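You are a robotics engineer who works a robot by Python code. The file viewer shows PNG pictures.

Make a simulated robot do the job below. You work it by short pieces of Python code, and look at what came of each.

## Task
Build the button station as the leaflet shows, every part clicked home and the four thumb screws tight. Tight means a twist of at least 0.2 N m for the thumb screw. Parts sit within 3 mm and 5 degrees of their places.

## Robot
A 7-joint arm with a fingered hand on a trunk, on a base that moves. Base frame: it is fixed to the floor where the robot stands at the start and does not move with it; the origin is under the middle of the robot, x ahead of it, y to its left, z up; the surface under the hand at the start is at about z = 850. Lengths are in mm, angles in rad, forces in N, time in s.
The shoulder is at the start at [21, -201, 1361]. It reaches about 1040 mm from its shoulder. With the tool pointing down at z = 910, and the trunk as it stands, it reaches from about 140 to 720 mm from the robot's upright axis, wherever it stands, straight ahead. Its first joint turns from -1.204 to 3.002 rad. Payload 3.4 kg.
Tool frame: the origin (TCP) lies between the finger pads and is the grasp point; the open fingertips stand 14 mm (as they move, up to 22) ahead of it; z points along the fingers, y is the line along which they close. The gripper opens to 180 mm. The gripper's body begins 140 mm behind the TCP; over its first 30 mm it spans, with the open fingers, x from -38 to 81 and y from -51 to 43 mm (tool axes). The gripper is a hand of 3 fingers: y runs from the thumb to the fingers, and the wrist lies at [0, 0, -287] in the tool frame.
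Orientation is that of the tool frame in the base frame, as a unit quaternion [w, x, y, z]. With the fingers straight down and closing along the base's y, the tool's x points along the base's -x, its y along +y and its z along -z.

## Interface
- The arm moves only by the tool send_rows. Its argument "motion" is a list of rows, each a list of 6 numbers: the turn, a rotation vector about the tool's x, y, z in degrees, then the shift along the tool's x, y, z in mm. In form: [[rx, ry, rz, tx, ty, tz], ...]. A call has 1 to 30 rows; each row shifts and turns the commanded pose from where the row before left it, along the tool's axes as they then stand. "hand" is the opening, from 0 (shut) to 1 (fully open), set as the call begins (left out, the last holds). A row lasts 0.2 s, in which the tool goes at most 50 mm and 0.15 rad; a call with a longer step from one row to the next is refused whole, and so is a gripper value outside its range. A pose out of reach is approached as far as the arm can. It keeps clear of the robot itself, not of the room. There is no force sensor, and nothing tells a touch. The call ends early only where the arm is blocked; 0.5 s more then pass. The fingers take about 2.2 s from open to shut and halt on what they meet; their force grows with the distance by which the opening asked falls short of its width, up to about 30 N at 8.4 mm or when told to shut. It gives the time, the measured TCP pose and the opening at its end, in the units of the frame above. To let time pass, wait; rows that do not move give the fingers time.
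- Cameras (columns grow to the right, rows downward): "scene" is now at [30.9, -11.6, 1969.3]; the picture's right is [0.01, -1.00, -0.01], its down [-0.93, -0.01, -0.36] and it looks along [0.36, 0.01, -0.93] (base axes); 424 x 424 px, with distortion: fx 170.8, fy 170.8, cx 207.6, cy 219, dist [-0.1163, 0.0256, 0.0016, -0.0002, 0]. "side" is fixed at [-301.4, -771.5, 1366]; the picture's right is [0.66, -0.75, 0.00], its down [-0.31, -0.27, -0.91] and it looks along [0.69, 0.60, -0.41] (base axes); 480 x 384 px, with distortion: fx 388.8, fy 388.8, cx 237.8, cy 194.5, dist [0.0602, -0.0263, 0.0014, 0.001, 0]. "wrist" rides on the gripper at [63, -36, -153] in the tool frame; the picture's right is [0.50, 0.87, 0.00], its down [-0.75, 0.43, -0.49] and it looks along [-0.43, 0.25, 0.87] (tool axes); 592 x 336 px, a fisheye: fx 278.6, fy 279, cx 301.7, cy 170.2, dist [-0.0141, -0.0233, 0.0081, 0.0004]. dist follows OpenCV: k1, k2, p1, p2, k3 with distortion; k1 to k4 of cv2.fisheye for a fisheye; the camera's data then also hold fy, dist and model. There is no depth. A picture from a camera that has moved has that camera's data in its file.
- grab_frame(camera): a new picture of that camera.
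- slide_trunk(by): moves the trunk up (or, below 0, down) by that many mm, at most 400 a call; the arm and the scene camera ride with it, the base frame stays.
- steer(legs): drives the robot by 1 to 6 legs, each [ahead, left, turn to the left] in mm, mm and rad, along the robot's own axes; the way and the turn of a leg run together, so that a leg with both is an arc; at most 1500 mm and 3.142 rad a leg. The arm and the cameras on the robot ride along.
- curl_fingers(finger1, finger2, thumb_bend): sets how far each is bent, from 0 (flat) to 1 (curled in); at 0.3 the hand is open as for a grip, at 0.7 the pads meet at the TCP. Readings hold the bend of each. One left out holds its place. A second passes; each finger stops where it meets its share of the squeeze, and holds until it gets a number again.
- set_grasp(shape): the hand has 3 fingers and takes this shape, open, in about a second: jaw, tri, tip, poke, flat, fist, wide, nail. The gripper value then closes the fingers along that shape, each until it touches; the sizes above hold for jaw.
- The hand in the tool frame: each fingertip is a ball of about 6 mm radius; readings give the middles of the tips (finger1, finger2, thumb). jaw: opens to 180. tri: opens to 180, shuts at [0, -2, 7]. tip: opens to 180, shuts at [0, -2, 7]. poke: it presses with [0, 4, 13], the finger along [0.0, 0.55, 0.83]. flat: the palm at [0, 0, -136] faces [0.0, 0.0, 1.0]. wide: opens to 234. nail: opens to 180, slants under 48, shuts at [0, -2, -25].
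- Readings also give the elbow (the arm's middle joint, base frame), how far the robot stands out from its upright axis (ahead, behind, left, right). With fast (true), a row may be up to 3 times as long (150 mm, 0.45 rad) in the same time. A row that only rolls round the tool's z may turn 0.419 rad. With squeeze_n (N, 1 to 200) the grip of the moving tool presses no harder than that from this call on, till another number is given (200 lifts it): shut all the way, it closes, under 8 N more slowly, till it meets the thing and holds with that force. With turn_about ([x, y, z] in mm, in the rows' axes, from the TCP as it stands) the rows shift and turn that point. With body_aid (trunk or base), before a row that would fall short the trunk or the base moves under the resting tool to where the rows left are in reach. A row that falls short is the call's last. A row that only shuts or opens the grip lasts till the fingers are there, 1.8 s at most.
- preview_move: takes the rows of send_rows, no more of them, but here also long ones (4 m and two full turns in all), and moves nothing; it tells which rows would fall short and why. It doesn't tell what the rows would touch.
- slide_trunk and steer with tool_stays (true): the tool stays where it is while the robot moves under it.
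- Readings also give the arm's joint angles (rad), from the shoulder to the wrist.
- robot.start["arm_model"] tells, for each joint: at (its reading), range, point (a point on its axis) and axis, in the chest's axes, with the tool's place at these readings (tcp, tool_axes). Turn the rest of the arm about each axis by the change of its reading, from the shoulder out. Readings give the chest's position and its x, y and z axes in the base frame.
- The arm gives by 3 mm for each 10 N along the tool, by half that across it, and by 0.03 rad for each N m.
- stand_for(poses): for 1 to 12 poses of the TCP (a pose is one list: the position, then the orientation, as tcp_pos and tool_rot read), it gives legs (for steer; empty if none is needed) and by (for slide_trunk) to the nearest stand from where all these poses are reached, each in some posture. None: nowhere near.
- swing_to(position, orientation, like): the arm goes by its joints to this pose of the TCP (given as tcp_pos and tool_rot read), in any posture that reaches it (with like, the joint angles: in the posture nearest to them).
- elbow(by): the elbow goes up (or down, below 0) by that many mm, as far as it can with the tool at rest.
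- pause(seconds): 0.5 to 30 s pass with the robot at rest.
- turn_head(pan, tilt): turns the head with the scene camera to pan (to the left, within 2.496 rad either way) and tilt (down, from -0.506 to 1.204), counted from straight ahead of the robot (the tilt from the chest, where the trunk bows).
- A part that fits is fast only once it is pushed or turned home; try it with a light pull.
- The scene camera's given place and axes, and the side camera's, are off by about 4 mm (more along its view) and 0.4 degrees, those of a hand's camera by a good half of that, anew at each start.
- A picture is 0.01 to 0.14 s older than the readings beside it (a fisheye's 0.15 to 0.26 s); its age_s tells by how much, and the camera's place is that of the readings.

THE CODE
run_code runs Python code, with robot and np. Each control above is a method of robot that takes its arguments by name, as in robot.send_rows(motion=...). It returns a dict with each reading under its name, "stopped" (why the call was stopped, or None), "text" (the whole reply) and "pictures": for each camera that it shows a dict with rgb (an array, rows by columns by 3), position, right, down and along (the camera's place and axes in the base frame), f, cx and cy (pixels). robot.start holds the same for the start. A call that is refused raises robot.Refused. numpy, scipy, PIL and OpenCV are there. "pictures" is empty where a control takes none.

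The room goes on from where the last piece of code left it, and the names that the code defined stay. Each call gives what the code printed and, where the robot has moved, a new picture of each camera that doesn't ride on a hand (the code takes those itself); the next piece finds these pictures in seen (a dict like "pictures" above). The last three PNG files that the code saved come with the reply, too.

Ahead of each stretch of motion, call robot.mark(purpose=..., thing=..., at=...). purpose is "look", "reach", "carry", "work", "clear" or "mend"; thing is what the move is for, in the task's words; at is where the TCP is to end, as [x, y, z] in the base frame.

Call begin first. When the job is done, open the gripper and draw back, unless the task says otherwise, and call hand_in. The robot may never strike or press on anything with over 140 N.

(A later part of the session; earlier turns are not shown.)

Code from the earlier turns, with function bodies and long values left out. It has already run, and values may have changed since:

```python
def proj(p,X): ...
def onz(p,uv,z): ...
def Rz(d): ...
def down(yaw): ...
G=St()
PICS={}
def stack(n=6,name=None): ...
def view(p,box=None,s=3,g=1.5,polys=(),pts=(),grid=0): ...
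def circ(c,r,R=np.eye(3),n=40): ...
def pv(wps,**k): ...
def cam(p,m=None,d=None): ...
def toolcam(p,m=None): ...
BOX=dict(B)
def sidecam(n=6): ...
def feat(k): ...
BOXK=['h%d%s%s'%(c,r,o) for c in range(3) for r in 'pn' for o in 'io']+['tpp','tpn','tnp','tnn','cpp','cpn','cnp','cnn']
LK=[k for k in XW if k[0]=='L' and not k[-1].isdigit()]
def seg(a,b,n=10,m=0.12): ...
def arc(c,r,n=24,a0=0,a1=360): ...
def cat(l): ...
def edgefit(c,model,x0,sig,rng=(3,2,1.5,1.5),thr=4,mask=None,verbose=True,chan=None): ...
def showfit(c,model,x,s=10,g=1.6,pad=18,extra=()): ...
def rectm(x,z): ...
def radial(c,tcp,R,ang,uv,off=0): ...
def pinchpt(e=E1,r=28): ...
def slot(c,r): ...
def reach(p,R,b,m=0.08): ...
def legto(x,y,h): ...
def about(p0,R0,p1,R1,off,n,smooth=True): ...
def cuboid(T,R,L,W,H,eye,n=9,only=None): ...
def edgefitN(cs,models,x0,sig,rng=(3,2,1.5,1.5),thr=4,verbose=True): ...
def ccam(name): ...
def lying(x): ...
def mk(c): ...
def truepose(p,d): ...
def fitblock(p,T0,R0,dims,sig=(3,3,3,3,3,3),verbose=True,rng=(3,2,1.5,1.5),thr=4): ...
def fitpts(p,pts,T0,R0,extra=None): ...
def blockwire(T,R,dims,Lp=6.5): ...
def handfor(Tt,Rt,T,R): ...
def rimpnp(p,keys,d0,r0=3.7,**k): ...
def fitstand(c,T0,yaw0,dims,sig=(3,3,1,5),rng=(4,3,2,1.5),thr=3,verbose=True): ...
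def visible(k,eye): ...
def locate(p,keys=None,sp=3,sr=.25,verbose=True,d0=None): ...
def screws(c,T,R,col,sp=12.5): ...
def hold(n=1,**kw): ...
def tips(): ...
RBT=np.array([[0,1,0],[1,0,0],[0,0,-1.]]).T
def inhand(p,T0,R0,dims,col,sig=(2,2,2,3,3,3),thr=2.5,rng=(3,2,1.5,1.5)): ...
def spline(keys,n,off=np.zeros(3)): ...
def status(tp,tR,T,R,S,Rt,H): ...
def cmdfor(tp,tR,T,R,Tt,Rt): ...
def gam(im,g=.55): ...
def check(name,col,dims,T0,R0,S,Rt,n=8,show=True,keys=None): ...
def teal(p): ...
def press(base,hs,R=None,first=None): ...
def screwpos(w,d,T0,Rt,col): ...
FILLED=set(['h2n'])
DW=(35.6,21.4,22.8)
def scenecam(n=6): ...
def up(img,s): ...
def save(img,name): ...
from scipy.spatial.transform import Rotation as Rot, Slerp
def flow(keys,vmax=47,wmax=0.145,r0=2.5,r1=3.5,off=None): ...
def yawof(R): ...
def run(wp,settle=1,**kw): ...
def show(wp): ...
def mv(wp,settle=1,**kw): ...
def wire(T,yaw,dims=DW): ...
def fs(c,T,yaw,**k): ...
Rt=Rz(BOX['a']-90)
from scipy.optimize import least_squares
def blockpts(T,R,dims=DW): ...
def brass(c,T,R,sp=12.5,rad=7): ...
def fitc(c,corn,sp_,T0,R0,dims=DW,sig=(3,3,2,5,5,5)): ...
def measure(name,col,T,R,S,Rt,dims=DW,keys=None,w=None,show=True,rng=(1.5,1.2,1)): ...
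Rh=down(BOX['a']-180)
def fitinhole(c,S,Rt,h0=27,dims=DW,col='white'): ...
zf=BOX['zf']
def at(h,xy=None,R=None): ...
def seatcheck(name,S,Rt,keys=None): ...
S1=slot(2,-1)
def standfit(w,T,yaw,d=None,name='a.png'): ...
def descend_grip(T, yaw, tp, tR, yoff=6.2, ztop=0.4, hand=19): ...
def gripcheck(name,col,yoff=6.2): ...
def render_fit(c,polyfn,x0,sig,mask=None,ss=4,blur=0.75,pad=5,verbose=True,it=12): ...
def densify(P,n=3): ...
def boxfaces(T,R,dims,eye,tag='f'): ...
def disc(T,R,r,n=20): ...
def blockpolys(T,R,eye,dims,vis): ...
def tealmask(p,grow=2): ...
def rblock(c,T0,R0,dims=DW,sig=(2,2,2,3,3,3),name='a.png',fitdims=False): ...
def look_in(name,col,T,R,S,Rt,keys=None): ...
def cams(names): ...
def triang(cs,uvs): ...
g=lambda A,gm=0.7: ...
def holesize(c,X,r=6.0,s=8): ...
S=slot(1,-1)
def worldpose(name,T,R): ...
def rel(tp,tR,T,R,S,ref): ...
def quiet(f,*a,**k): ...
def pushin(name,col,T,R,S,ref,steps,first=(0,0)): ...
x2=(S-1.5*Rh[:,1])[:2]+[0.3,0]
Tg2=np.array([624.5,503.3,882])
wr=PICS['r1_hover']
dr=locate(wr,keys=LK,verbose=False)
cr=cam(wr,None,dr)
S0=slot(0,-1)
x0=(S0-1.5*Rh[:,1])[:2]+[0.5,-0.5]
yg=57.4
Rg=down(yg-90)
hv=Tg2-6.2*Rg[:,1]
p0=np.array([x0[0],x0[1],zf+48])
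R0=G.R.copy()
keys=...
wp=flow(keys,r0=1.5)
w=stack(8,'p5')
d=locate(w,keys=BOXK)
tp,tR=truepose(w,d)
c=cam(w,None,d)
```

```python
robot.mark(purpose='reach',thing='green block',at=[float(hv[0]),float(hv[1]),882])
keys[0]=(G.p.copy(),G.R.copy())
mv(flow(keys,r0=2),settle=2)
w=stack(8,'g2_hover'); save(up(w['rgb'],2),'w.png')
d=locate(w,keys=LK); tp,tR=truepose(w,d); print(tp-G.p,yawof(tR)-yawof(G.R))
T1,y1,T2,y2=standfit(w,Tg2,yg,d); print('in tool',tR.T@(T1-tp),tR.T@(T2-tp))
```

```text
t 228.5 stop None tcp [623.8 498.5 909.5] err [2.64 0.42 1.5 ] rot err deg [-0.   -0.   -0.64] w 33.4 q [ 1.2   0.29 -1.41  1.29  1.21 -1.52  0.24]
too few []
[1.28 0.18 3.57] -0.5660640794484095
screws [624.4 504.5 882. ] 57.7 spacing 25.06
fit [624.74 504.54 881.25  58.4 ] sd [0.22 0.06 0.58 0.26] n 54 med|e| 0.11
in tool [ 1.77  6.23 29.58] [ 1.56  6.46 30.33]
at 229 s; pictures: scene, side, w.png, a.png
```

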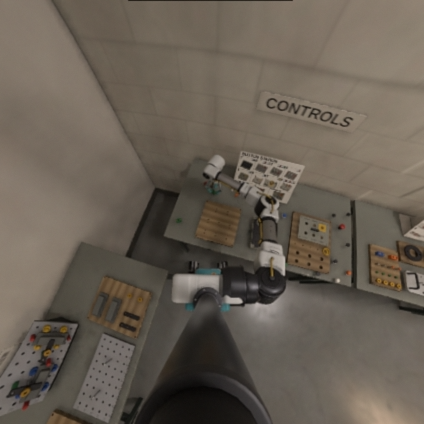

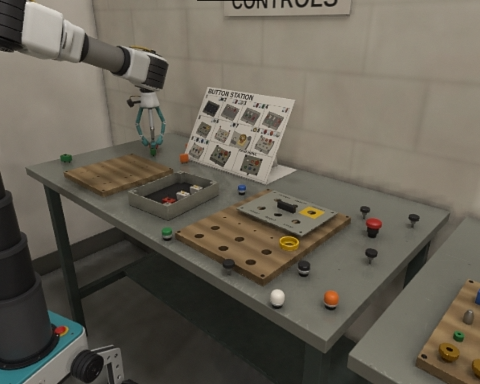

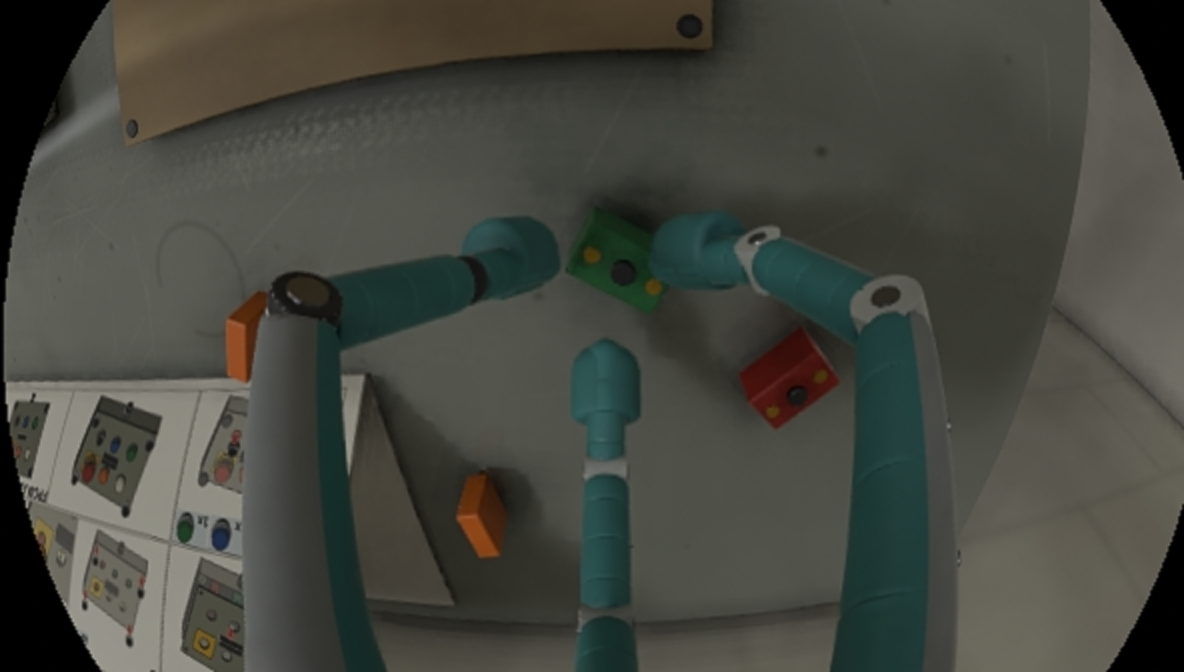

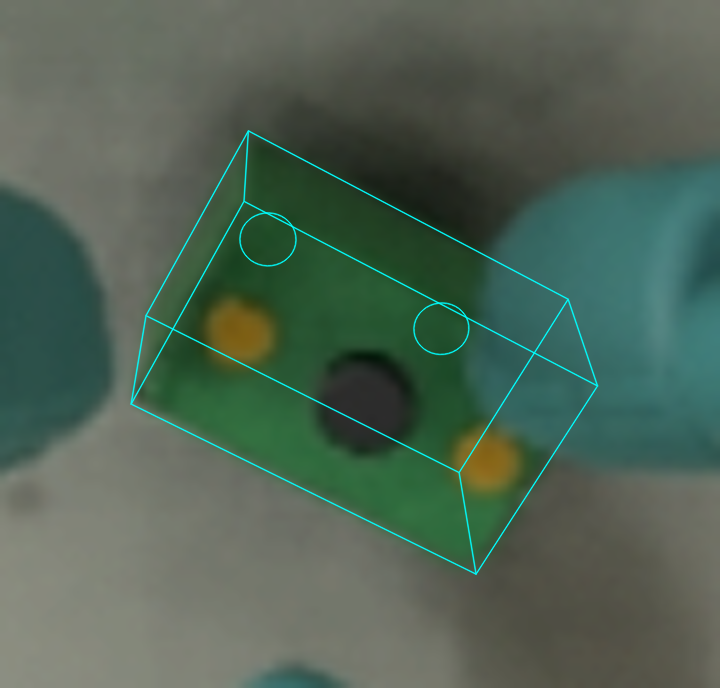

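```python
c=cam(w,None,d)
Tr2,yr2,_,_=standfit(w,[682.4,572,882],-48,d,name=None)
descend_grip((T1+T2)/2,(y1+y2)/2,tp,tR,ztop=-0.8)
Tin,Rin=gripcheck('g2_grip','green')
```

```text
screws [681.9 574.7 882. ] -49.6 spacing 25.04
fit [684.28 576.06 878.14 -49.57] sd [0.36 0.21 0.48 0.36] n 74 med|e| 0.14
t 229.9 stop None tcp [622.1 499.6 878.4] err [2.07 0.54 1.16] rot err deg [ 0.06  0.22 -0.41] w 33.4 q [ 1.17  0.27 -1.42  1.24  1.19 -1.48  0.19]
t 230.7 w 25.1 tips [[15.7, 7.3, 6.6], [-15.9, 8.0, 7.1], [0.3, -17.6, 6.6]]
fit [ 0.19 -0.05 -0.26  1.44  0.74 -0.37] sd [0.22 0.13 0.49 0.48 0.52 0.38] n 38 med|e| 0.17
screws: scale 0.9844 T [-1.39  5.47 -3.  ] yaw -0.09
T [-2.11  6.   -0.65] rot [ 1.44  0.53 -0.66] pins mid [-1.37  5.74 28.64]
at 231 s; pictures: scene, side, a.png
```

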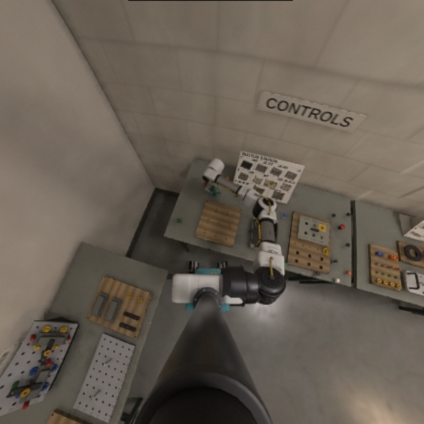

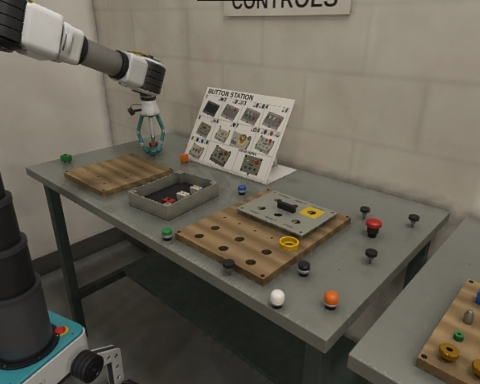

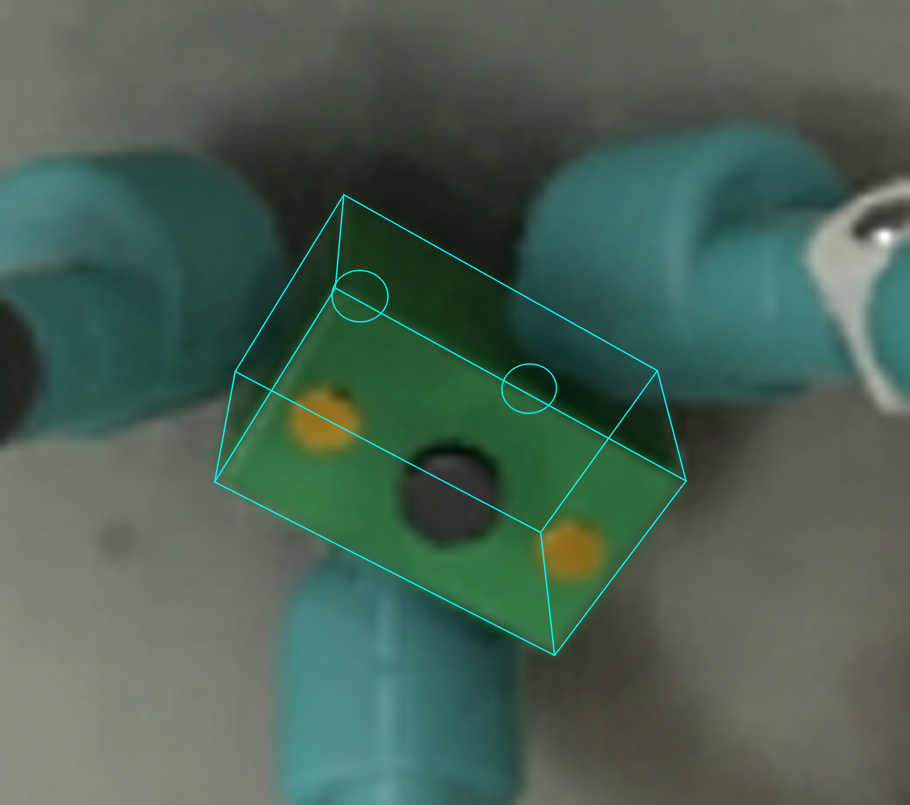

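```python
def est(w,col,T,R,verbose=False):
    tc=toolcam(w)
    sp=brass(tc,T,R); T,R,x,e=fitc(tc,{},sp,T,R,DW,sig=(2,2,0.7,0.7,0.7,3))
    r=quiet(inhand,w,T,R,DW,col,rng=(1.5,1.2,1)); T,R=r[0],r[1]
    sp=brass(tc,T,R)
    # keep the edge fit's tilt; take place and yaw from the screws (2.5 above the top), depth from both
    def f(x):
        Tn=T+x[:3]; Rn=R@Rz(x[3])
        return np.r_[np.concatenate([(proj(tc,Tn+Rn@np.array([s*12.5,0,2.5]))[0]-u)/0.15 for s,u in zip((-1,1),sp)]),x[2]/2.0,x[3]/0.6]
    s=least_squares(f,np.zeros(4)); 
    return T+s.x[:3],R@Rz(s.x[3]),s.x
rows=[]
for n,col,Sx,T0_,r0_ in [('w1_d0','white',slot(1,-1),[-0.2,6.8,-2.4],[0,0.6,0.9]),('w1_d1','white',slot(1,-1),[-0.5,7.8,3],[0,0.6,0.5]),('w1_i0','white',slot(1,-1),[-1.2,11,-5.3],[0,3,0.9]),('w1_j','white',slot(1,-1),[-0.8,11.1,-3.4],[0,3,0.9]),('t3','white',slot(2,-1),[0,4.5,-0.5],[0,0.5,0.5]),('t0','white',slot(1,-1),[0,4.5,1],[0,0.5,0.5]),
      ('r1_c7','red',slot(0,-1),[-3.6,10.2,-3.1],[4.2,4.5,-0.4]),('r1_c8','red',slot(0,-1),[-3.3,9.8,-1.2],[4.2,4.5,-0.2]),('r1_c9','red',slot(0,-1),[-3.1,9.6,1.8],[4.2,4.4,0.2]),('r1_c11','red',slot(0,-1),[-3.2,9.5,2.7],[4.2,4.4,0.2])]:
    ww=PICS[n]; tp_,tR_=truepose(ww,locate(ww,keys=BOXK,verbose=False))
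    T_,R_,x_=est(ww,col,np.array(T0_,float),RBT@Rot.from_rotvec(r0_,degrees=True).as_matrix())
    Ttrue=tR_.T@(Sx+[0,0,22]-tp_); Rtrue=tR_.T@Rz(BOX['a']-90)
    rows.append(np.r_[T_-Ttrue,Rot.from_matrix(Rtrue.T@R_).as_rotvec(degrees=True),(T_+R_@[0,0,-29.5])-(Ttrue+Rtrue@[0,0,-29.5])]); print(n,rows[-1].round(2),x_.round(1))
BIAS=np.mean(rows,0); print(BIAS.round(2),np.std(rows,0).round(2))
```

```text
w1_d0 [ 0.13 -0.5   0.14 -0.33  0.98 -0.42 -0.05 -1.    0.14] [ 0.7 -0.4  0.2 -0.4]
w1_d1 [-0.01 -0.47  0.12 -0.26  0.94 -0.23 -0.15 -0.96  0.12] [ 0.6 -0.5  0.1 -0. ]
w1_i0 [ 0.35 -0.26 -0.4  -0.37  1.   -0.5   0.15 -0.77 -0.42] [ 0.9 -0.7 -0.5 -0.4]
w1_j [ 0.32 -0.22 -0.26 -0.1   0.73 -0.35  0.26 -0.6  -0.27] [ 0.8 -0.6 -0.1 -0. ]
t3 [ 0.34 -0.05 -0.56 -0.94  1.02 -0.33 -0.14 -0.57 -0.57] [ 0.8 -0.7 -0.5  0.3]
t0 [ 0.01 -0.39  0.38 -0.38  0.96 -0.11 -0.19 -0.89  0.38] [ 0.5 -0.4  0.2 -1. ]
r1_c7 [ 0.52 -0.45 -0.48 -0.07  0.67 -0.29  0.48 -0.8  -0.5 ] [ 1.6 -1.1 -1.8 -0.1]
r1_c8 [ 0.24 -0.27 -0.02  0.02  0.87 -0.39  0.25 -0.72 -0.05] [ 1.5 -1.1 -1.7 -0.3]
r1_c9 [ 0.48 -0.28 -0.41 -0.19  0.69 -0.17  0.38 -0.63 -0.43] [ 1.6 -1.2 -2.1 -0.7]
r1_c11 [ 0.17 -0.26 -0.02 -0.13  0.74 -0.14  0.1  -0.64 -0.04] [ 1.5 -1.1 -1.7 -0.4]
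[ 0.25 -0.32 -0.15 -0.27  0.86 -0.29  0.11 -0.76 -0.16] [0.17 0.13 0.3  0.26 0.13 0.12 0.22 0.14 0.3 ]
at 231 s; pictures: none, as the robot has not moved
```

```python
def look(name,col,T,R,S,Rt,show=True):
    """T,R: true in-hand pose guess"""
    w=stack(10,name); d=locate(w,keys=BOXK,verbose=False); tp,tR=truepose(w,d)
    Rb=Rot.from_rotvec(BIAS[3:6],degrees=True).as_matrix()
    Te,Re,x=est(w,col,T+BIAS[:3],R@Rb); T=Te-BIAS[:3]; R=Re@Rb.T
    Tw=tp+tR@T; Rw=tR@R; pin=Tw+Rw@[0,0,-29.5]-(S+[0,0,-7.5]); tilt=Rot.from_matrix(Rw@Rt.T).as_rotvec(degrees=True)
    print(name,'pins',pin.round(2),'tilt',tilt.round(1),'pic-cmd',(tp-G.p).round(1),'in hand',T.round(1),Rot.from_matrix(RBT.T@R).as_rotvec(degrees=True).round(1))
    if show: save(view(toolcam(w),(245,90,375,205),s=5,g=1.7,polys=blockwire(Te,Re,DW)),'a.png')
    return tp,tR,T,R,pin,tilt
S=slot(2,1); Rt=Rz(BOX['a']+90); Rn_=down(BOX['a'])
Tin=np.array([-1.4,7.5,-1.5]); Rin=RBT.copy()
hov=S+[0,0,22+14]-Rn_@Tin-np.array([0.3,0,2.5])
robot.mark(purpose='carry',thing='green block',at=list(map(float,hov-[0,0,12])))
p0=G.p.copy();R0=G.R.copy()
keys=[(p0,R0),(p0+[-1,-2,40],R0),(np.array([560,380,948.]),down(-20)),(np.array([478,200,948.]),down(-1)),(hov+[0.5,2,38],Rn_),(hov,Rn_)]
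wp=flow(keys,r1=6); print(len(wp)); show(wp[-8:])
mv(wp,settle=2); tips()
tp,tR,T,R,pin,tilt=look('g2_c1','green',Tin,Rin,S,Rt); locate(PICS['g2_c1'],keys=BOXK)
```

```text
15
[505. 264. 948.] -7.4 0.0
[487. 222. 948.] -3.1 0.0
[472. 184. 947.] 0.3 0.0
[461. 152. 942.] 2.8 0.0
[454. 133. 928.] 4.1 0.0
[454. 132. 909.] 4.1 0.0
[454. 132. 898.] 4.1 0.0
[454. 132. 894.] 4.1 0.0
t 234.2 stop None tcp [453.5 133.3 892.2] err [-0.45  1.67 -1.61] rot err deg [ 0.11  0.   -0.61] w 25.7 q [ 0.95  1.33 -1.43  2.23  1.16 -1.3  -0.45]
t 234.2 w 25.7 tips [[13.6, 8.0, 6.9], [-15.9, 8.0, 7.1], [0.3, -17.6, 6.6]]
g2_c1 pins [-1.56 -2.15 14.73] tilt [ 0.   1.  -1.1] pic-cmd [-1.5 -1.1  2.8] in hand [-2.   6.4 -2. ] [ 1.2 -0.1 -0.2]
loc d [-0.52  0.08  2.91 -0.15 -0.12 -0.37] sd [0.23 0.17 0.25 0.21 0.22 0.08] n 5 med 0.42 []
at 234 s; pictures: scene, side, a.png
```

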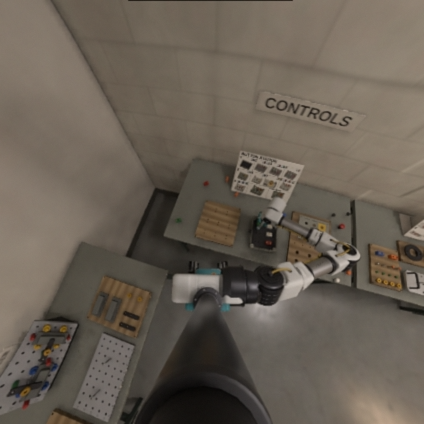

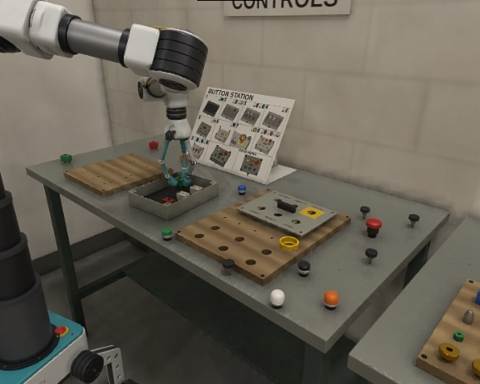

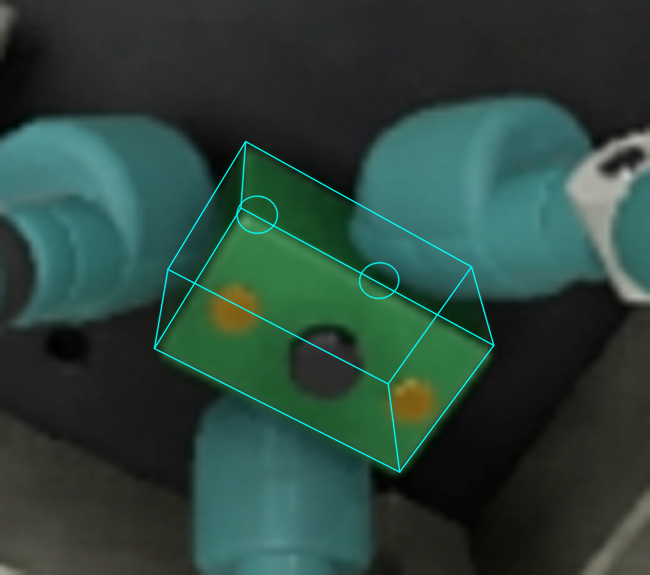

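```python
w=PICS['g2_c1']; d=locate(w,keys=BOXK); c=cam(w,None,d)
def fx(k): X=feat(k); return X[0] if isinstance(X,tuple) else X
polys=[circ(fx(k),3.6) for k in BOXK if k[:3] not in FILLED]
for cc in range(3):
    for s in(-1,1): polys.append(circ(slot(cc,-1)+Rz(BOX['a']-90)@[s*12.5,0,24.5],2.7))
save(view(c,(90,0,480,300),s=3.3,g=1.9,polys=polys),'b.png')
for cc in range(3):
    try: fitinhole(c,slot(cc,-1),Rz(BOX['a']-90),23)
    except Exception as e: print('-')
```

```text
loc d [-0.52  0.08  2.91 -0.15 -0.12 -0.37] sd [0.23 0.17 0.25 0.21 0.22 0.08] n 5 med 0.42 []
h, lean [48.5 -7.  -4.5] top-S [ 5.6  4.2 48. ] res [-5.1  6.3  3.7 -7.   6.4 -0.9 -1.1]
h, lean [22.3  0.6 -0.7] top-S [-0.2  0.3 22.3] res [ 0.1 -0.2 -0.1  0.2 -0.2  0.1 -0.2]
h, lean [23.7  0.4  0.9] top-S [-0.2 -0.4 23.7] res [ 0.   0.6  0.1 -0.5  0.2  0.1  0.2]
at 234 s; pictures: b.png
```

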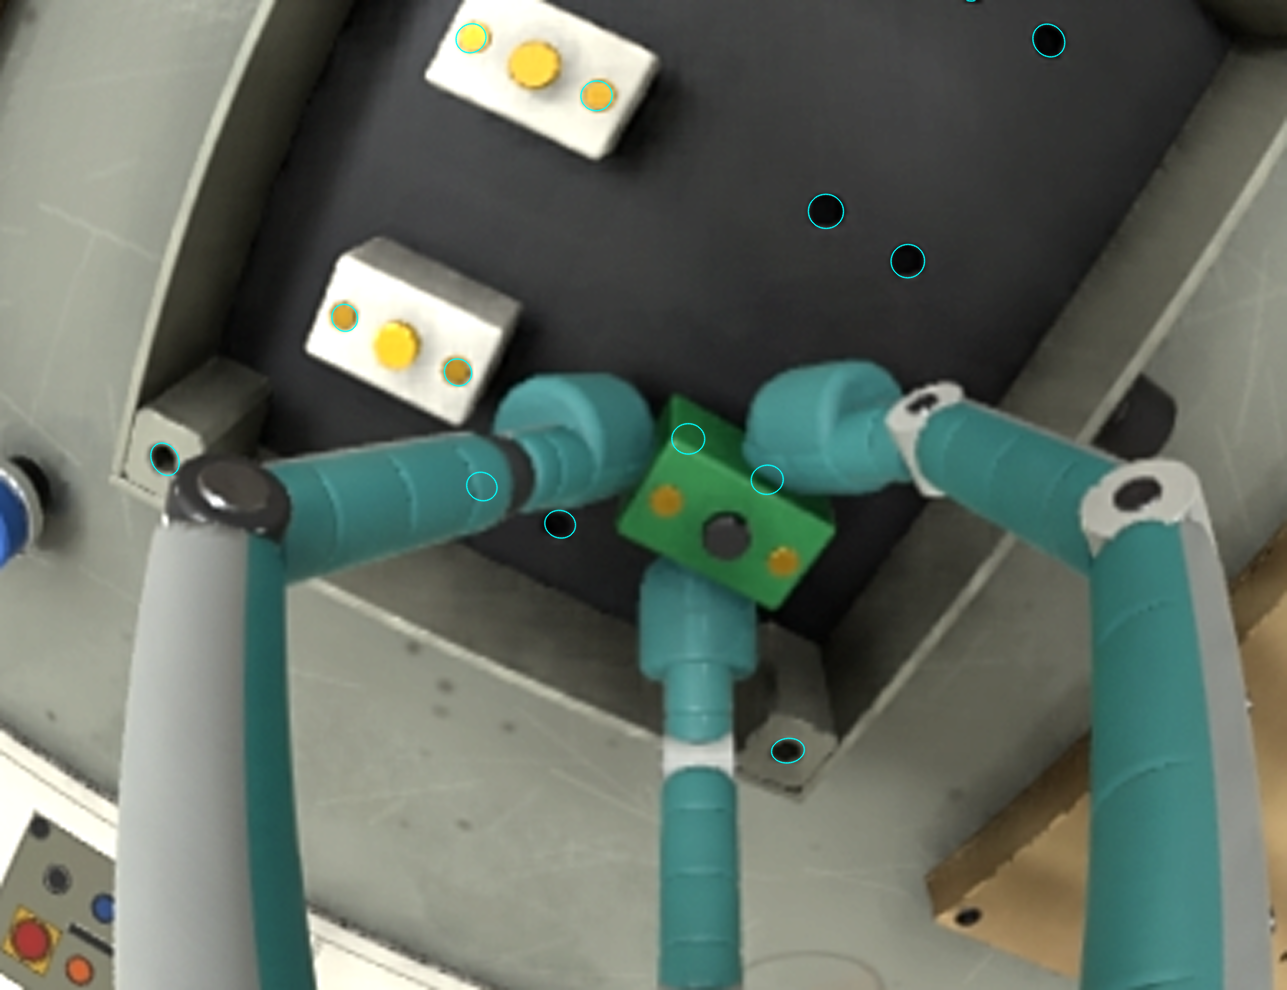

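```python
def align(name,col,tp,tR,T,R,S,Rt,h=9.0):
    cp,cR=cmdfor(tp,tR,T,R,S+[0,0,22+h],Rt); dz=G.p[2]-cp[2]
    quiet(mv,[(cp+[0,0,max(dz*0.7,1.5)],cR),(cp+[0,0,max(dz*0.3,0.7)],cR),(cp,cR)],settle=2)
    return look(name,col,T,R,S,Rt)
def shove(name,col,tp,tR,T,R,S,Rt,over=3.0):
    cp,cR=cmdfor(tp,tR,T,R,S+[0,0,22],Rt)
    quiet(mv,[(cp+[0,0,h],cR) for h in (8,6,3,0,-over)],settle=2)
    return look(name,col,T+[0,0,-1.5],R,S,Rt)
tp,tR,T,R,pin,tilt=align('g2_c2','green',tp,tR,T,R,S,Rt)
if np.abs(pin[:2]).max()<1.3:
    robot.mark(purpose='work',thing='green block',at=list(map(float,G.p-[0,0,9])))
    tp,tR,T,R,pin,tilt=shove('g2_c3','green',tp,tR,T,R,S,Rt); tips()
```

```text
g2_c2 pins [-0.82 -0.89  8.23] tilt [-1.1  0.1 -0.4] pic-cmd [-2.  -1.5  1.5] in hand [-1.7  6.5 -2.4] [ 1.4  0.9 -0.5]
g2_c3 pins [ 0.79 -0.78  2.23] tilt [-1.8 -1.1 -0.8] pic-cmd [-1.1 -1.   4.9] in hand [-1.1  6.3 -4.3] [ 0.7  2.8 -1.4]
t 236.9 w 25.3 tips [[15.0, 8.0, 6.8], [-15.1, 8.0, 6.5], [0.3, -15.9, 6.6]]
at 237 s; pictures: scene, side, a.png
```

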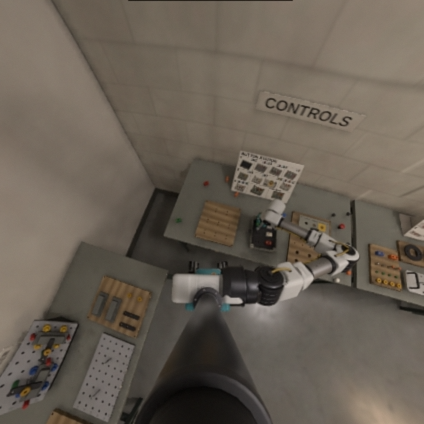

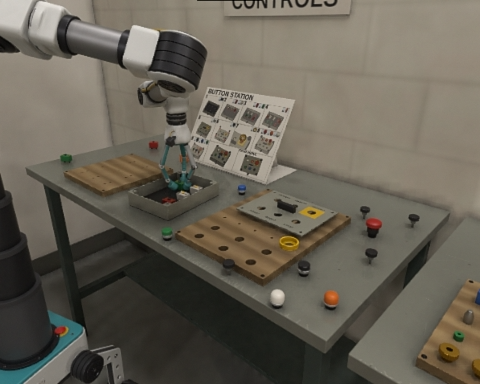

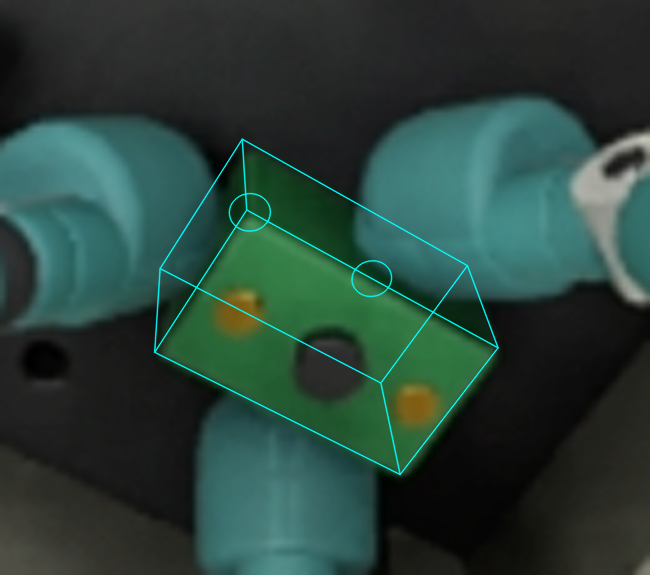

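```python
q=G.p.copy()
quiet(mv,[(q-[0,0,2.5],G.R),(q-[0,0,5],G.R)],settle=2); tips()
tp,tR,T,R,pin,tilt=look('g2_c4','green',T,R,S,Rt)
```

```text
t 237.8 w 26.3 tips [[15.0, 8.0, 6.8], [-15.0, 7.7, 5.7], [0.3, -15.9, 6.6]]
g2_c4 pins [ 0.39 -0.83  0.98] tilt [-1.5 -0.8 -0.6] pic-cmd [-1.  -1.7  7.2] in hand [-0.8  6.7 -5.7] [ 1.   2.3 -1.2]
at 238 s; pictures: scene, side, a.png
```

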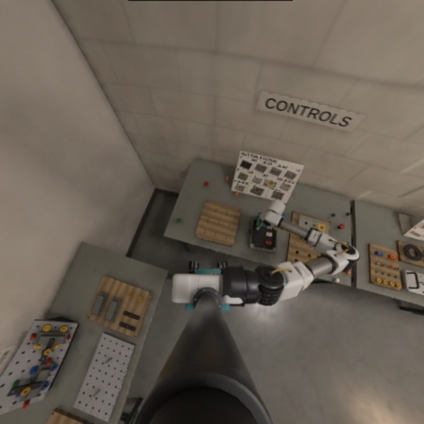

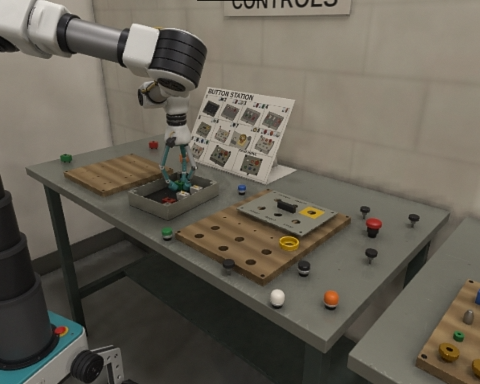

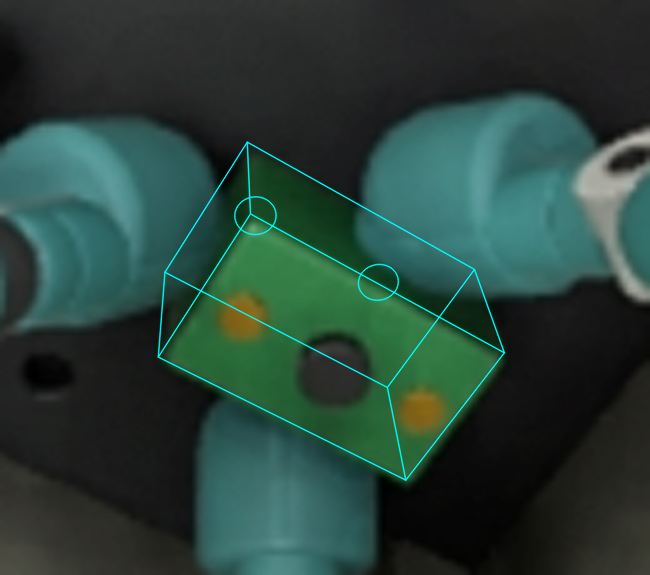

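```python
q=G.p.copy()
quiet(mv,[(q+[0,0,5],G.R),(q+[0,0,9.5],G.R)],settle=2); tips()
tp,tR,T,R,pin,tilt=look('g2_c5','green',T+[0,0,2],R,S,Rt)
def tippress(S,Rh,htop=55,hs=(47,41,35,29,24),hand=5,name='pp',xy=None):
    xy=(S[:2] if xy is None else xy)
    hold(1,hand=33/180)
    quiet(mv,flow([(G.p,G.R),at(htop-20,G.p[:2]),at(htop,xy,Rh)],vmax=20,r0=1,r1=1.5),settle=0)
    quiet(mv,[at(htop,xy)]+[at(h,xy) for h in hs],hand=hand/180,squeeze_n=20); tips()
    w=stack(8,name); d=locate(w,keys=BOXK,verbose=False); tp,tR=truepose(w,d); print('press: pic-cmd',(tp-G.p).round(1),'tcp above floor',round(tp[2]-zf,1))
    return cam(w,None,d)
if pin[2]<1.6:
    c=tippress(S,Rn_,xy=S[:2]+[1.2,1.2]); save(view(c,(200,40,420,260),s=3,g=1.6),'b.png')
```

```text
t 238.7 w 25.1 tips [[15.0, 8.0, 6.8], [-15.1, 8.3, 7.2], [0.4, -16.6, 6.1]]
g2_c5 pins [-0.46  0.75 -0.11] tilt [0.7 1.5 0.3] pic-cmd [-1.5 -1.5 -0.7] in hand [-1.6  7.  -3. ] [ 3.1  0.1 -0.4]
t 243.8 w 10.5 tips [[5.8, 4.5, 5.0], [-5.2, 4.3, 5.9], [-0.4, -7.8, 4.6]]
press: pic-cmd [-1.5 -0.1 12.4] tcp above floor 36.4
at 244 s; pictures: scene, side, a.png, b.png
```

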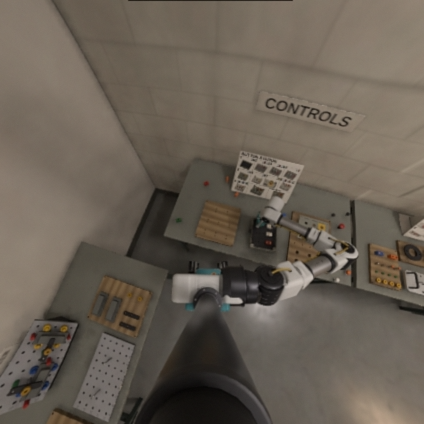

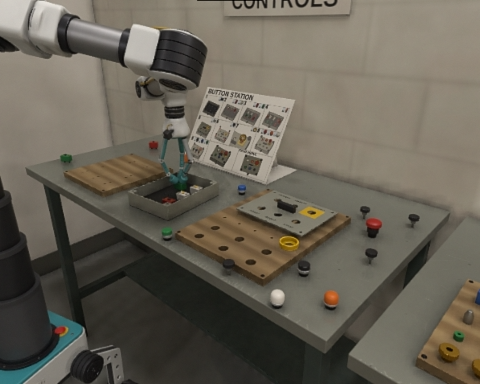

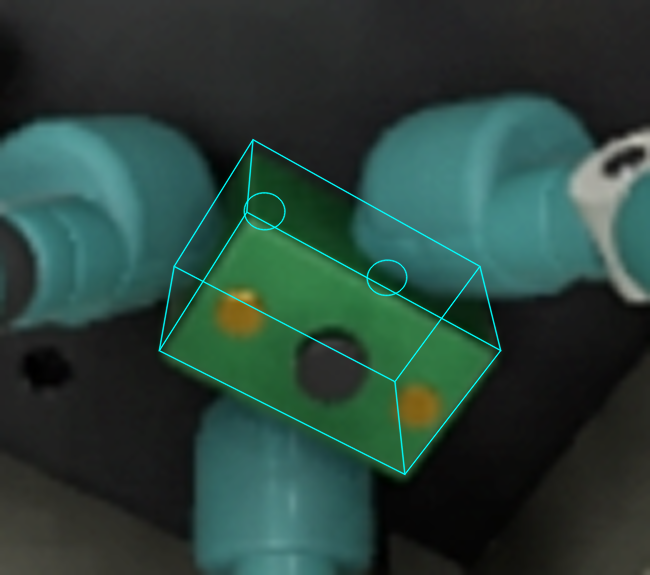

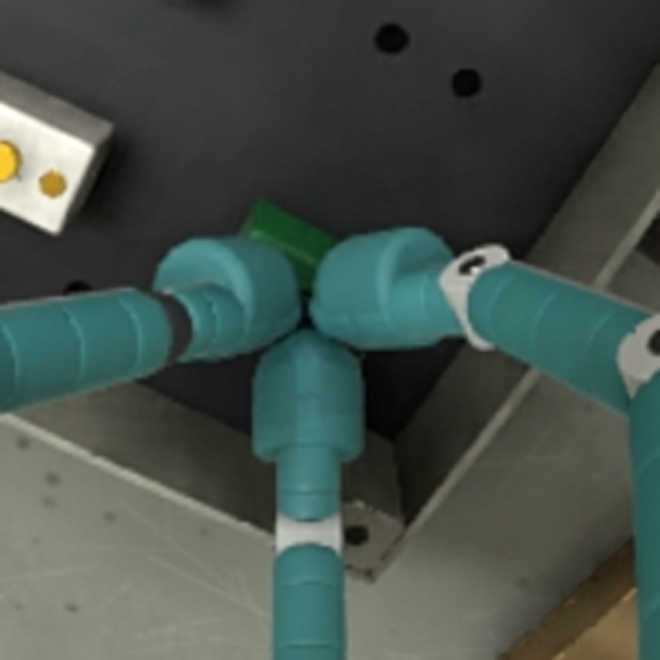

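```python
FILLED.add('h2p')
Tg1=np.array([349.3,681,882.]); yg=119.6; Rg=down(yg-90); hv=Tg1-6.2*Rg[:,1]; hv[2]=908
robot.mark(purpose='reach',thing='second green block',at=[float(hv[0]),float(hv[1]),882])
quiet(mv,[at(32),at(42),at(52)],settle=0)
w=stack(4,'g2_after')
p0=G.p.copy();R0=G.R.copy()
keys=[(p0,R0),(p0+[-4,25,24],down(6)),(np.array([410,350,945.]),down(16)),(np.array([362,625,938.]),down(27)),(hv+[0,0,14],Rg),(hv,Rg)]
wp=flow(keys,r0=1.5); print(len(wp))
mv(wp,settle=2,hand=33/180,squeeze_n=7)
w=stack(8,'g1_hover')
d=locate(w,keys=LK); tp,tR=truepose(w,d); print(tp-G.p,yawof(tR)-yawof(G.R))
T1,y1,T2,y2=standfit(w,Tg1,yg,d); print('in tool',tR.T@(T1-tp),tR.T@(T2-tp))
```

```text
15
t 248.6 stop None tcp [357.7 679.3 909.4] err [5.34 3.69 1.4 ] rot err deg [-0.03  0.11 -0.42] w 32.9 q [ 1.15 -0.02 -1.58  1.64  1.15 -1.6  -0.19]
too few []
[3.07 2.1  3.07] -0.43657298461482696
screws [348.9 684.2 882. ] 119.2 spacing 25.09
fit [348.89 684.36 880.82 119.8 ] sd [0.13 0.2  0.55 0.35] n 48 med|e| 0.2
in tool [ 2.53  8.76 29.09] [ 2.41  8.92 30.27]
at 249 s; pictures: scene, side, a.png
```

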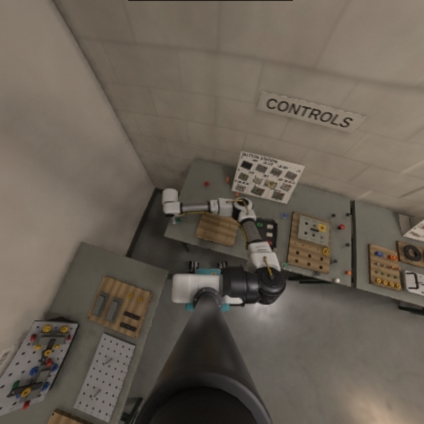

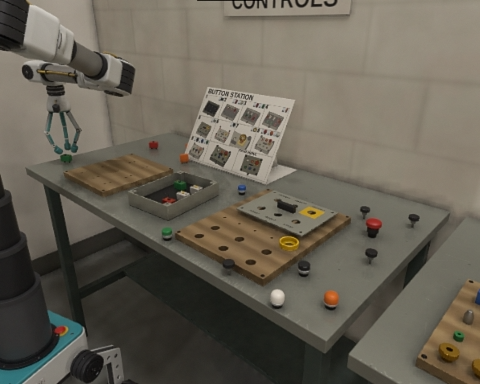

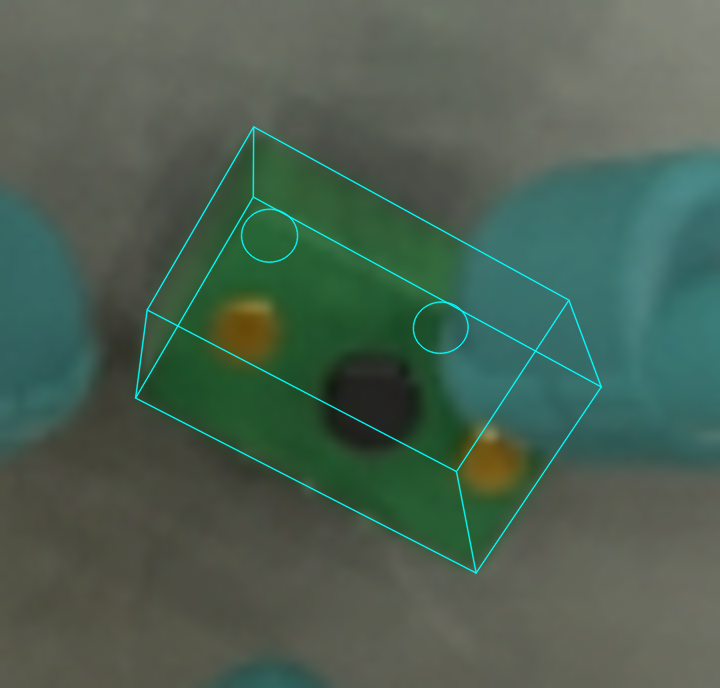

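```python
def descend_grip(T,yaw,tp,tR,yoff=6.2,ztop=-0.8,hand=19,xoff=-1.0):
    dy=((yaw-90)-yawof(tR)+90)%180-90
    Rn=Rz(dy)@G.R; tRn=Rz(dy)@tR
    want=T-tRn@np.array([xoff,yoff,ztop]); q=G.p+(want-tp)
    h=G.p[2]-q[2]
    keys=[(G.p,G.R),(np.array([q[0],q[1],q[2]+min(16,h*0.6)]),Rn),(q,Rn)]
    mv(flow(keys,vmax=11,r0=1,r1=1.5),settle=0)
    hold(1,hand=hand/180,squeeze_n=7); tips()
descend_grip((T1+T2)/2,(y1+y2)/2,tp,tR)
Tin,Rin=gripcheck('g1_grip','green')
```

```text
t 250.2 stop None tcp [352.4 679.3 876.9] err [ 4.41  3.03 -0.63] rot err deg [-0.03  0.11 -0.77] w 32.9 q [ 1.11 -0.02 -1.62  1.6   1.1  -1.55 -0.2 ]
t 251.3 w 25.4 tips [[15.8, 9.4, 7.4], [-14.4, 7.3, 6.9], [0.0, -17.2, 5.9]]
fit [-0.15  0.42  0.66 -1.53  2.37 -1.19] sd [0.24 0.13 0.44 0.63 0.55 0.33] n 37 med|e| 0.16
screws: scale 0.9671 T [ 0.2   6.05 -4.91] yaw 0.25
T [-1.55  7.54  0.13] rot [-1.55  2.07  0.13] pins mid [-2.34  6.49 29.4 ]
at 251 s; pictures: scene, side, a.png
```

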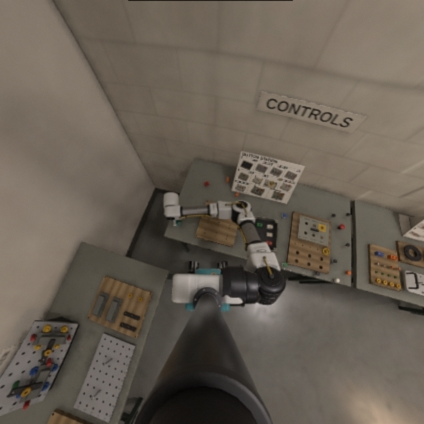

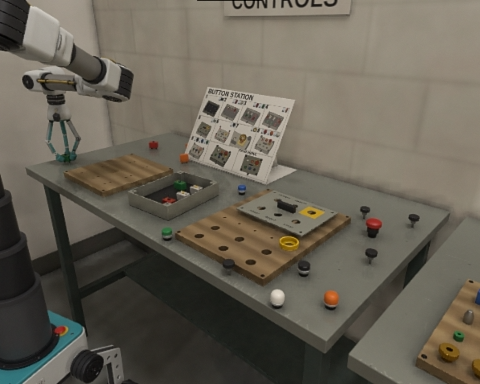

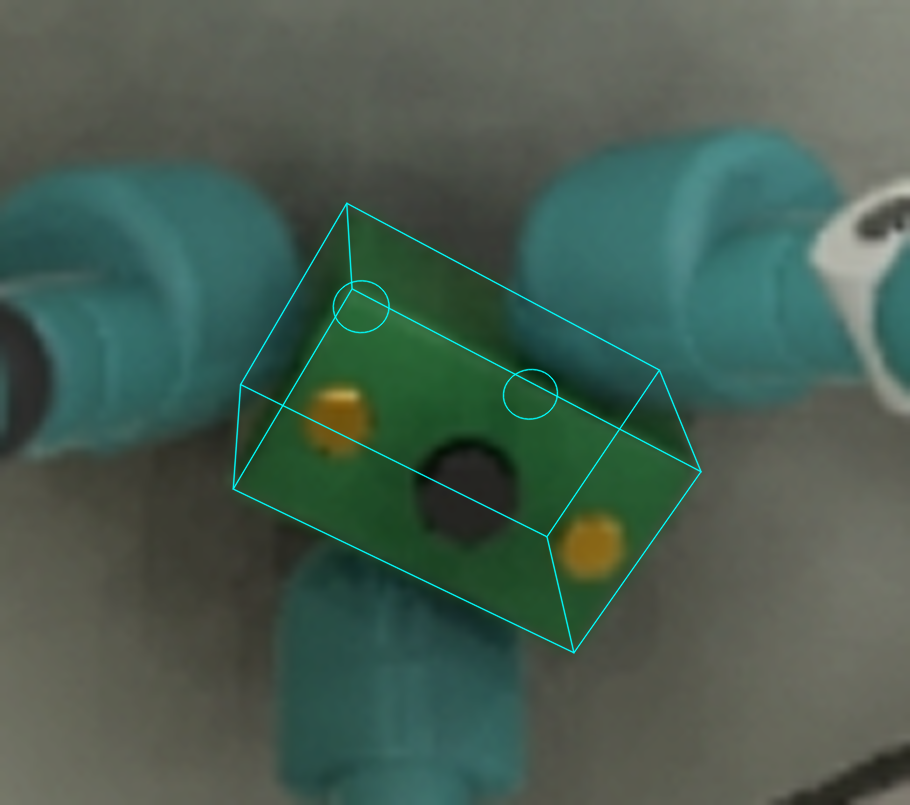

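```python
S=slot(1,1)
Tin=np.array([-0.8,7.2,-1.5]); Rin=RBT.copy()
hov=S+[0,0,22+14]-Rn_@Tin-np.array([-1.6,-1.3,2.5])
robot.mark(purpose='carry',thing='second green block',at=list(map(float,hov-[0,0,12])))
p0=G.p.copy();R0=G.R.copy()
keys=[(p0,R0),(p0+[0,-2,40],R0),(np.array([375,480,948.]),down(20)),(np.array([398,205,948.]),down(7)),(hov+[0.3,2,38],Rn_),(hov,Rn_)]
wp=flow(keys,r1=6); print(len(wp))
mv(wp,settle=2); tips()
tp,tR,T,R,pin,tilt=look('g1_c1','green',Tin,Rin,S,Rt); locate(PICS['g1_c1'],keys=BOXK)
def second(name,T,R):
    Ta,Ra=quiet(rblock,toolcam(PICS[name]),T,R,name='b.png'); print('render fit',Ta.round(1),Rot.from_matrix(RBT.T@Ra).as_rotvec(degrees=True).round(1)); return Ta,Ra
second('g1_c1',T,R)
for n,T_ in (('g2_c4',[-0.8,6.7,-5.7]),('g2_c5',[-1.6,7,-3])):
    Ta,Ra=quiet(rblock,toolcam(PICS[n]),np.array(T_),RBT@Rot.from_rotvec([1.5,1.5,-0.5],degrees=True).as_matrix(),name=None); ww=PICS[n]; tp_,tR_=truepose(ww,locate(ww,keys=BOXK,verbose=False)); print(n,'seated render tilt err',Rot.from_matrix(Rt.T@tR_@Ra).as_rotvec(degrees=True).round(1),(Ta-tR_.T@(slot(2,1)+[0,0,22]-tp_)).round(1))
```

```text
18
t 255.4 stop None tcp [396.9 131.6 894.9] err [-1.84  2.41  1.09] rot err deg [ 0.11  0.23 -0.27] w 25.4 q [ 0.89  1.41 -1.46  2.38  1.07 -1.27 -0.36]
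t 255.4 w 25.4 tips [[14.5, 9.8, 6.7], [-14.4, 7.3, 6.9], [0.4, -16.0, 6.2]]
g1_c1 pins [-1.3  -1.04 16.29] tilt [-3.8 -2.2 -0.5] pic-cmd [-3.2  0.2  2.9] in hand [ 0.1  6.6 -3.3] [-2.3  3.9  0. ]
loc d [-0.81 -1.25  2.9  -0.2   0.23 -0.2 ] sd [0.17 0.19 0.29 0.18 0.18 0.08] n 6 med 0.2 []
render fit [-0.6  7.2 -2.1] [-3.   2.9 -0.1]
g2_c4 seated render tilt err [-2.   0.4 -0.4] [-0.6  0.4 -0. ]
g2_c5 seated render tilt err [-2.2  0.7 -0.6] [-0.5  0.3 -0.4]
at 255 s; pictures: scene, side, a.png, b.png
```

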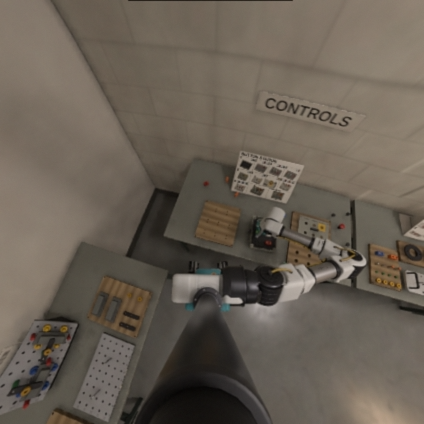

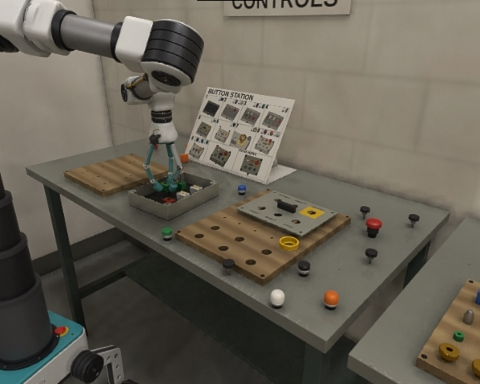

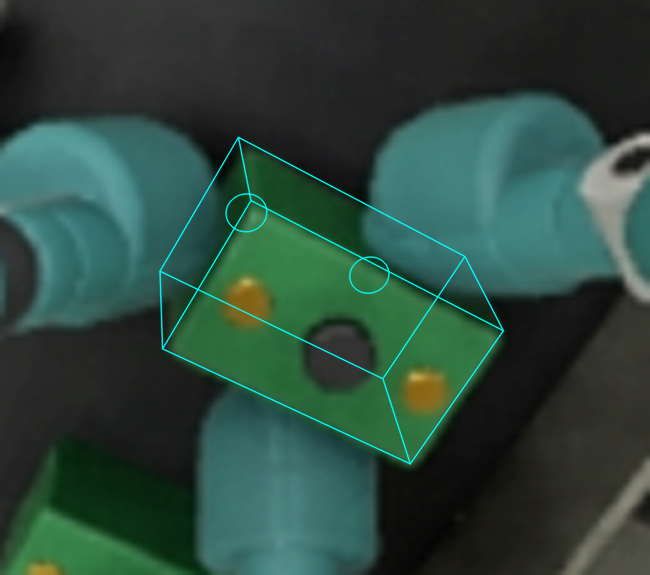

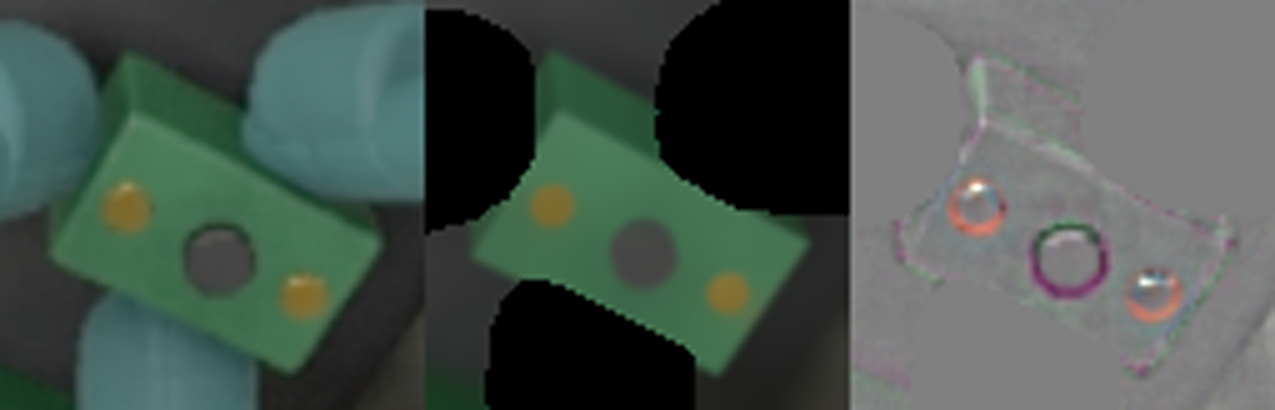

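```python
GB=np.array([-0.55,0.35,-0.2,-2.1,0.55,-0.5])
def look(name,col,T,R,S,Rt,show=True,w=None):
    if w is None: w=stack(10,name)
    d=locate(w,keys=BOXK,verbose=False); tp,tR=truepose(w,d)
    B=GB if col=='green' else BIAS
    Rb=Rot.from_rotvec(B[3:6],degrees=True).as_matrix()
    if col=='green':
        tc=toolcam(w); T_,R_,x,e=fitc(tc,{},brass(tc,T+B[:3],R@Rb),T+B[:3],R@Rb,DW,sig=(2,2,0.7,0.7,0.7,3))
        Te,Re=quiet(rblock,tc,T_,R_,name=None)
    else: Te,Re,x=est(w,col,T+B[:3],R@Rb)
    T=Te-B[:3]; R=Re@Rb.T
    Tw=tp+tR@T; Rw=tR@R; pin=Tw+Rw@[0,0,-29.5]-(S+[0,0,-7.5]); tilt=Rot.from_matrix(Rw@Rt.T).as_rotvec(degrees=True)
    print(name,'pins',pin.round(2),'tilt',tilt.round(1),'pic-cmd',(tp-G.p).round(1),'in hand',T.round(1),Rot.from_matrix(RBT.T@R).as_rotvec(degrees=True).round(1))
    if show: save(view(toolcam(w),(245,90,375,205),s=5,g=1.7,polys=blockwire(Te,Re,DW)),'a.png')
    return tp,tR,T,R,pin,tilt
tp,tR,T,R,pin,tilt=look('g1_c1','green',np.array([0,6.8,-2]),RBT@Rot.from_rotvec([-1,2.3,0.4],degrees=True).as_matrix(),S,Rt,w=PICS['g1_c1'])
tp,tR,T,R,pin,tilt=align('g1_c2','green',tp,tR,T,R,S,Rt,h=9.5)
if np.abs(pin[:2]).max()<1.5:
    robot.mark(purpose='work',thing='second green block',at=list(map(float,G.p-[0,0,9])))
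    tp,tR,T,R,pin,tilt=shove('g1_c3','green',tp,tR,T,R,S,Rt,over=6); tips()
```

```text
g1_c1 pins [-1.72  0.22 14.56] tilt [-2.  -0.9 -0. ] pic-cmd [-3.2  0.2  2.9] in hand [-0.1  7.  -1.7] [-1.1  2.   0.5]
g1_c2 pins [ 1.36  0.15 10.32] tilt [ 1.   1.2 -0.1] pic-cmd [-1.3  0.4  2.9] in hand [-0.2  6.5 -2.4] [0.4 1.1 0.4]
g1_c3 pins [-0.03  0.26 -0.55] tilt [0.2 0.6 0.1] pic-cmd [-1.   0.3  6.6] in hand [-0.2  6.7 -4.2] [0.8 1.  0.6]
t 258.2 w 26.6 tips [[16.2, 8.5, 4.5], [-13.5, 8.5, 6.4], [0.4, -16.0, 6.2]]
at 258 s; pictures: scene, side, a.png
```

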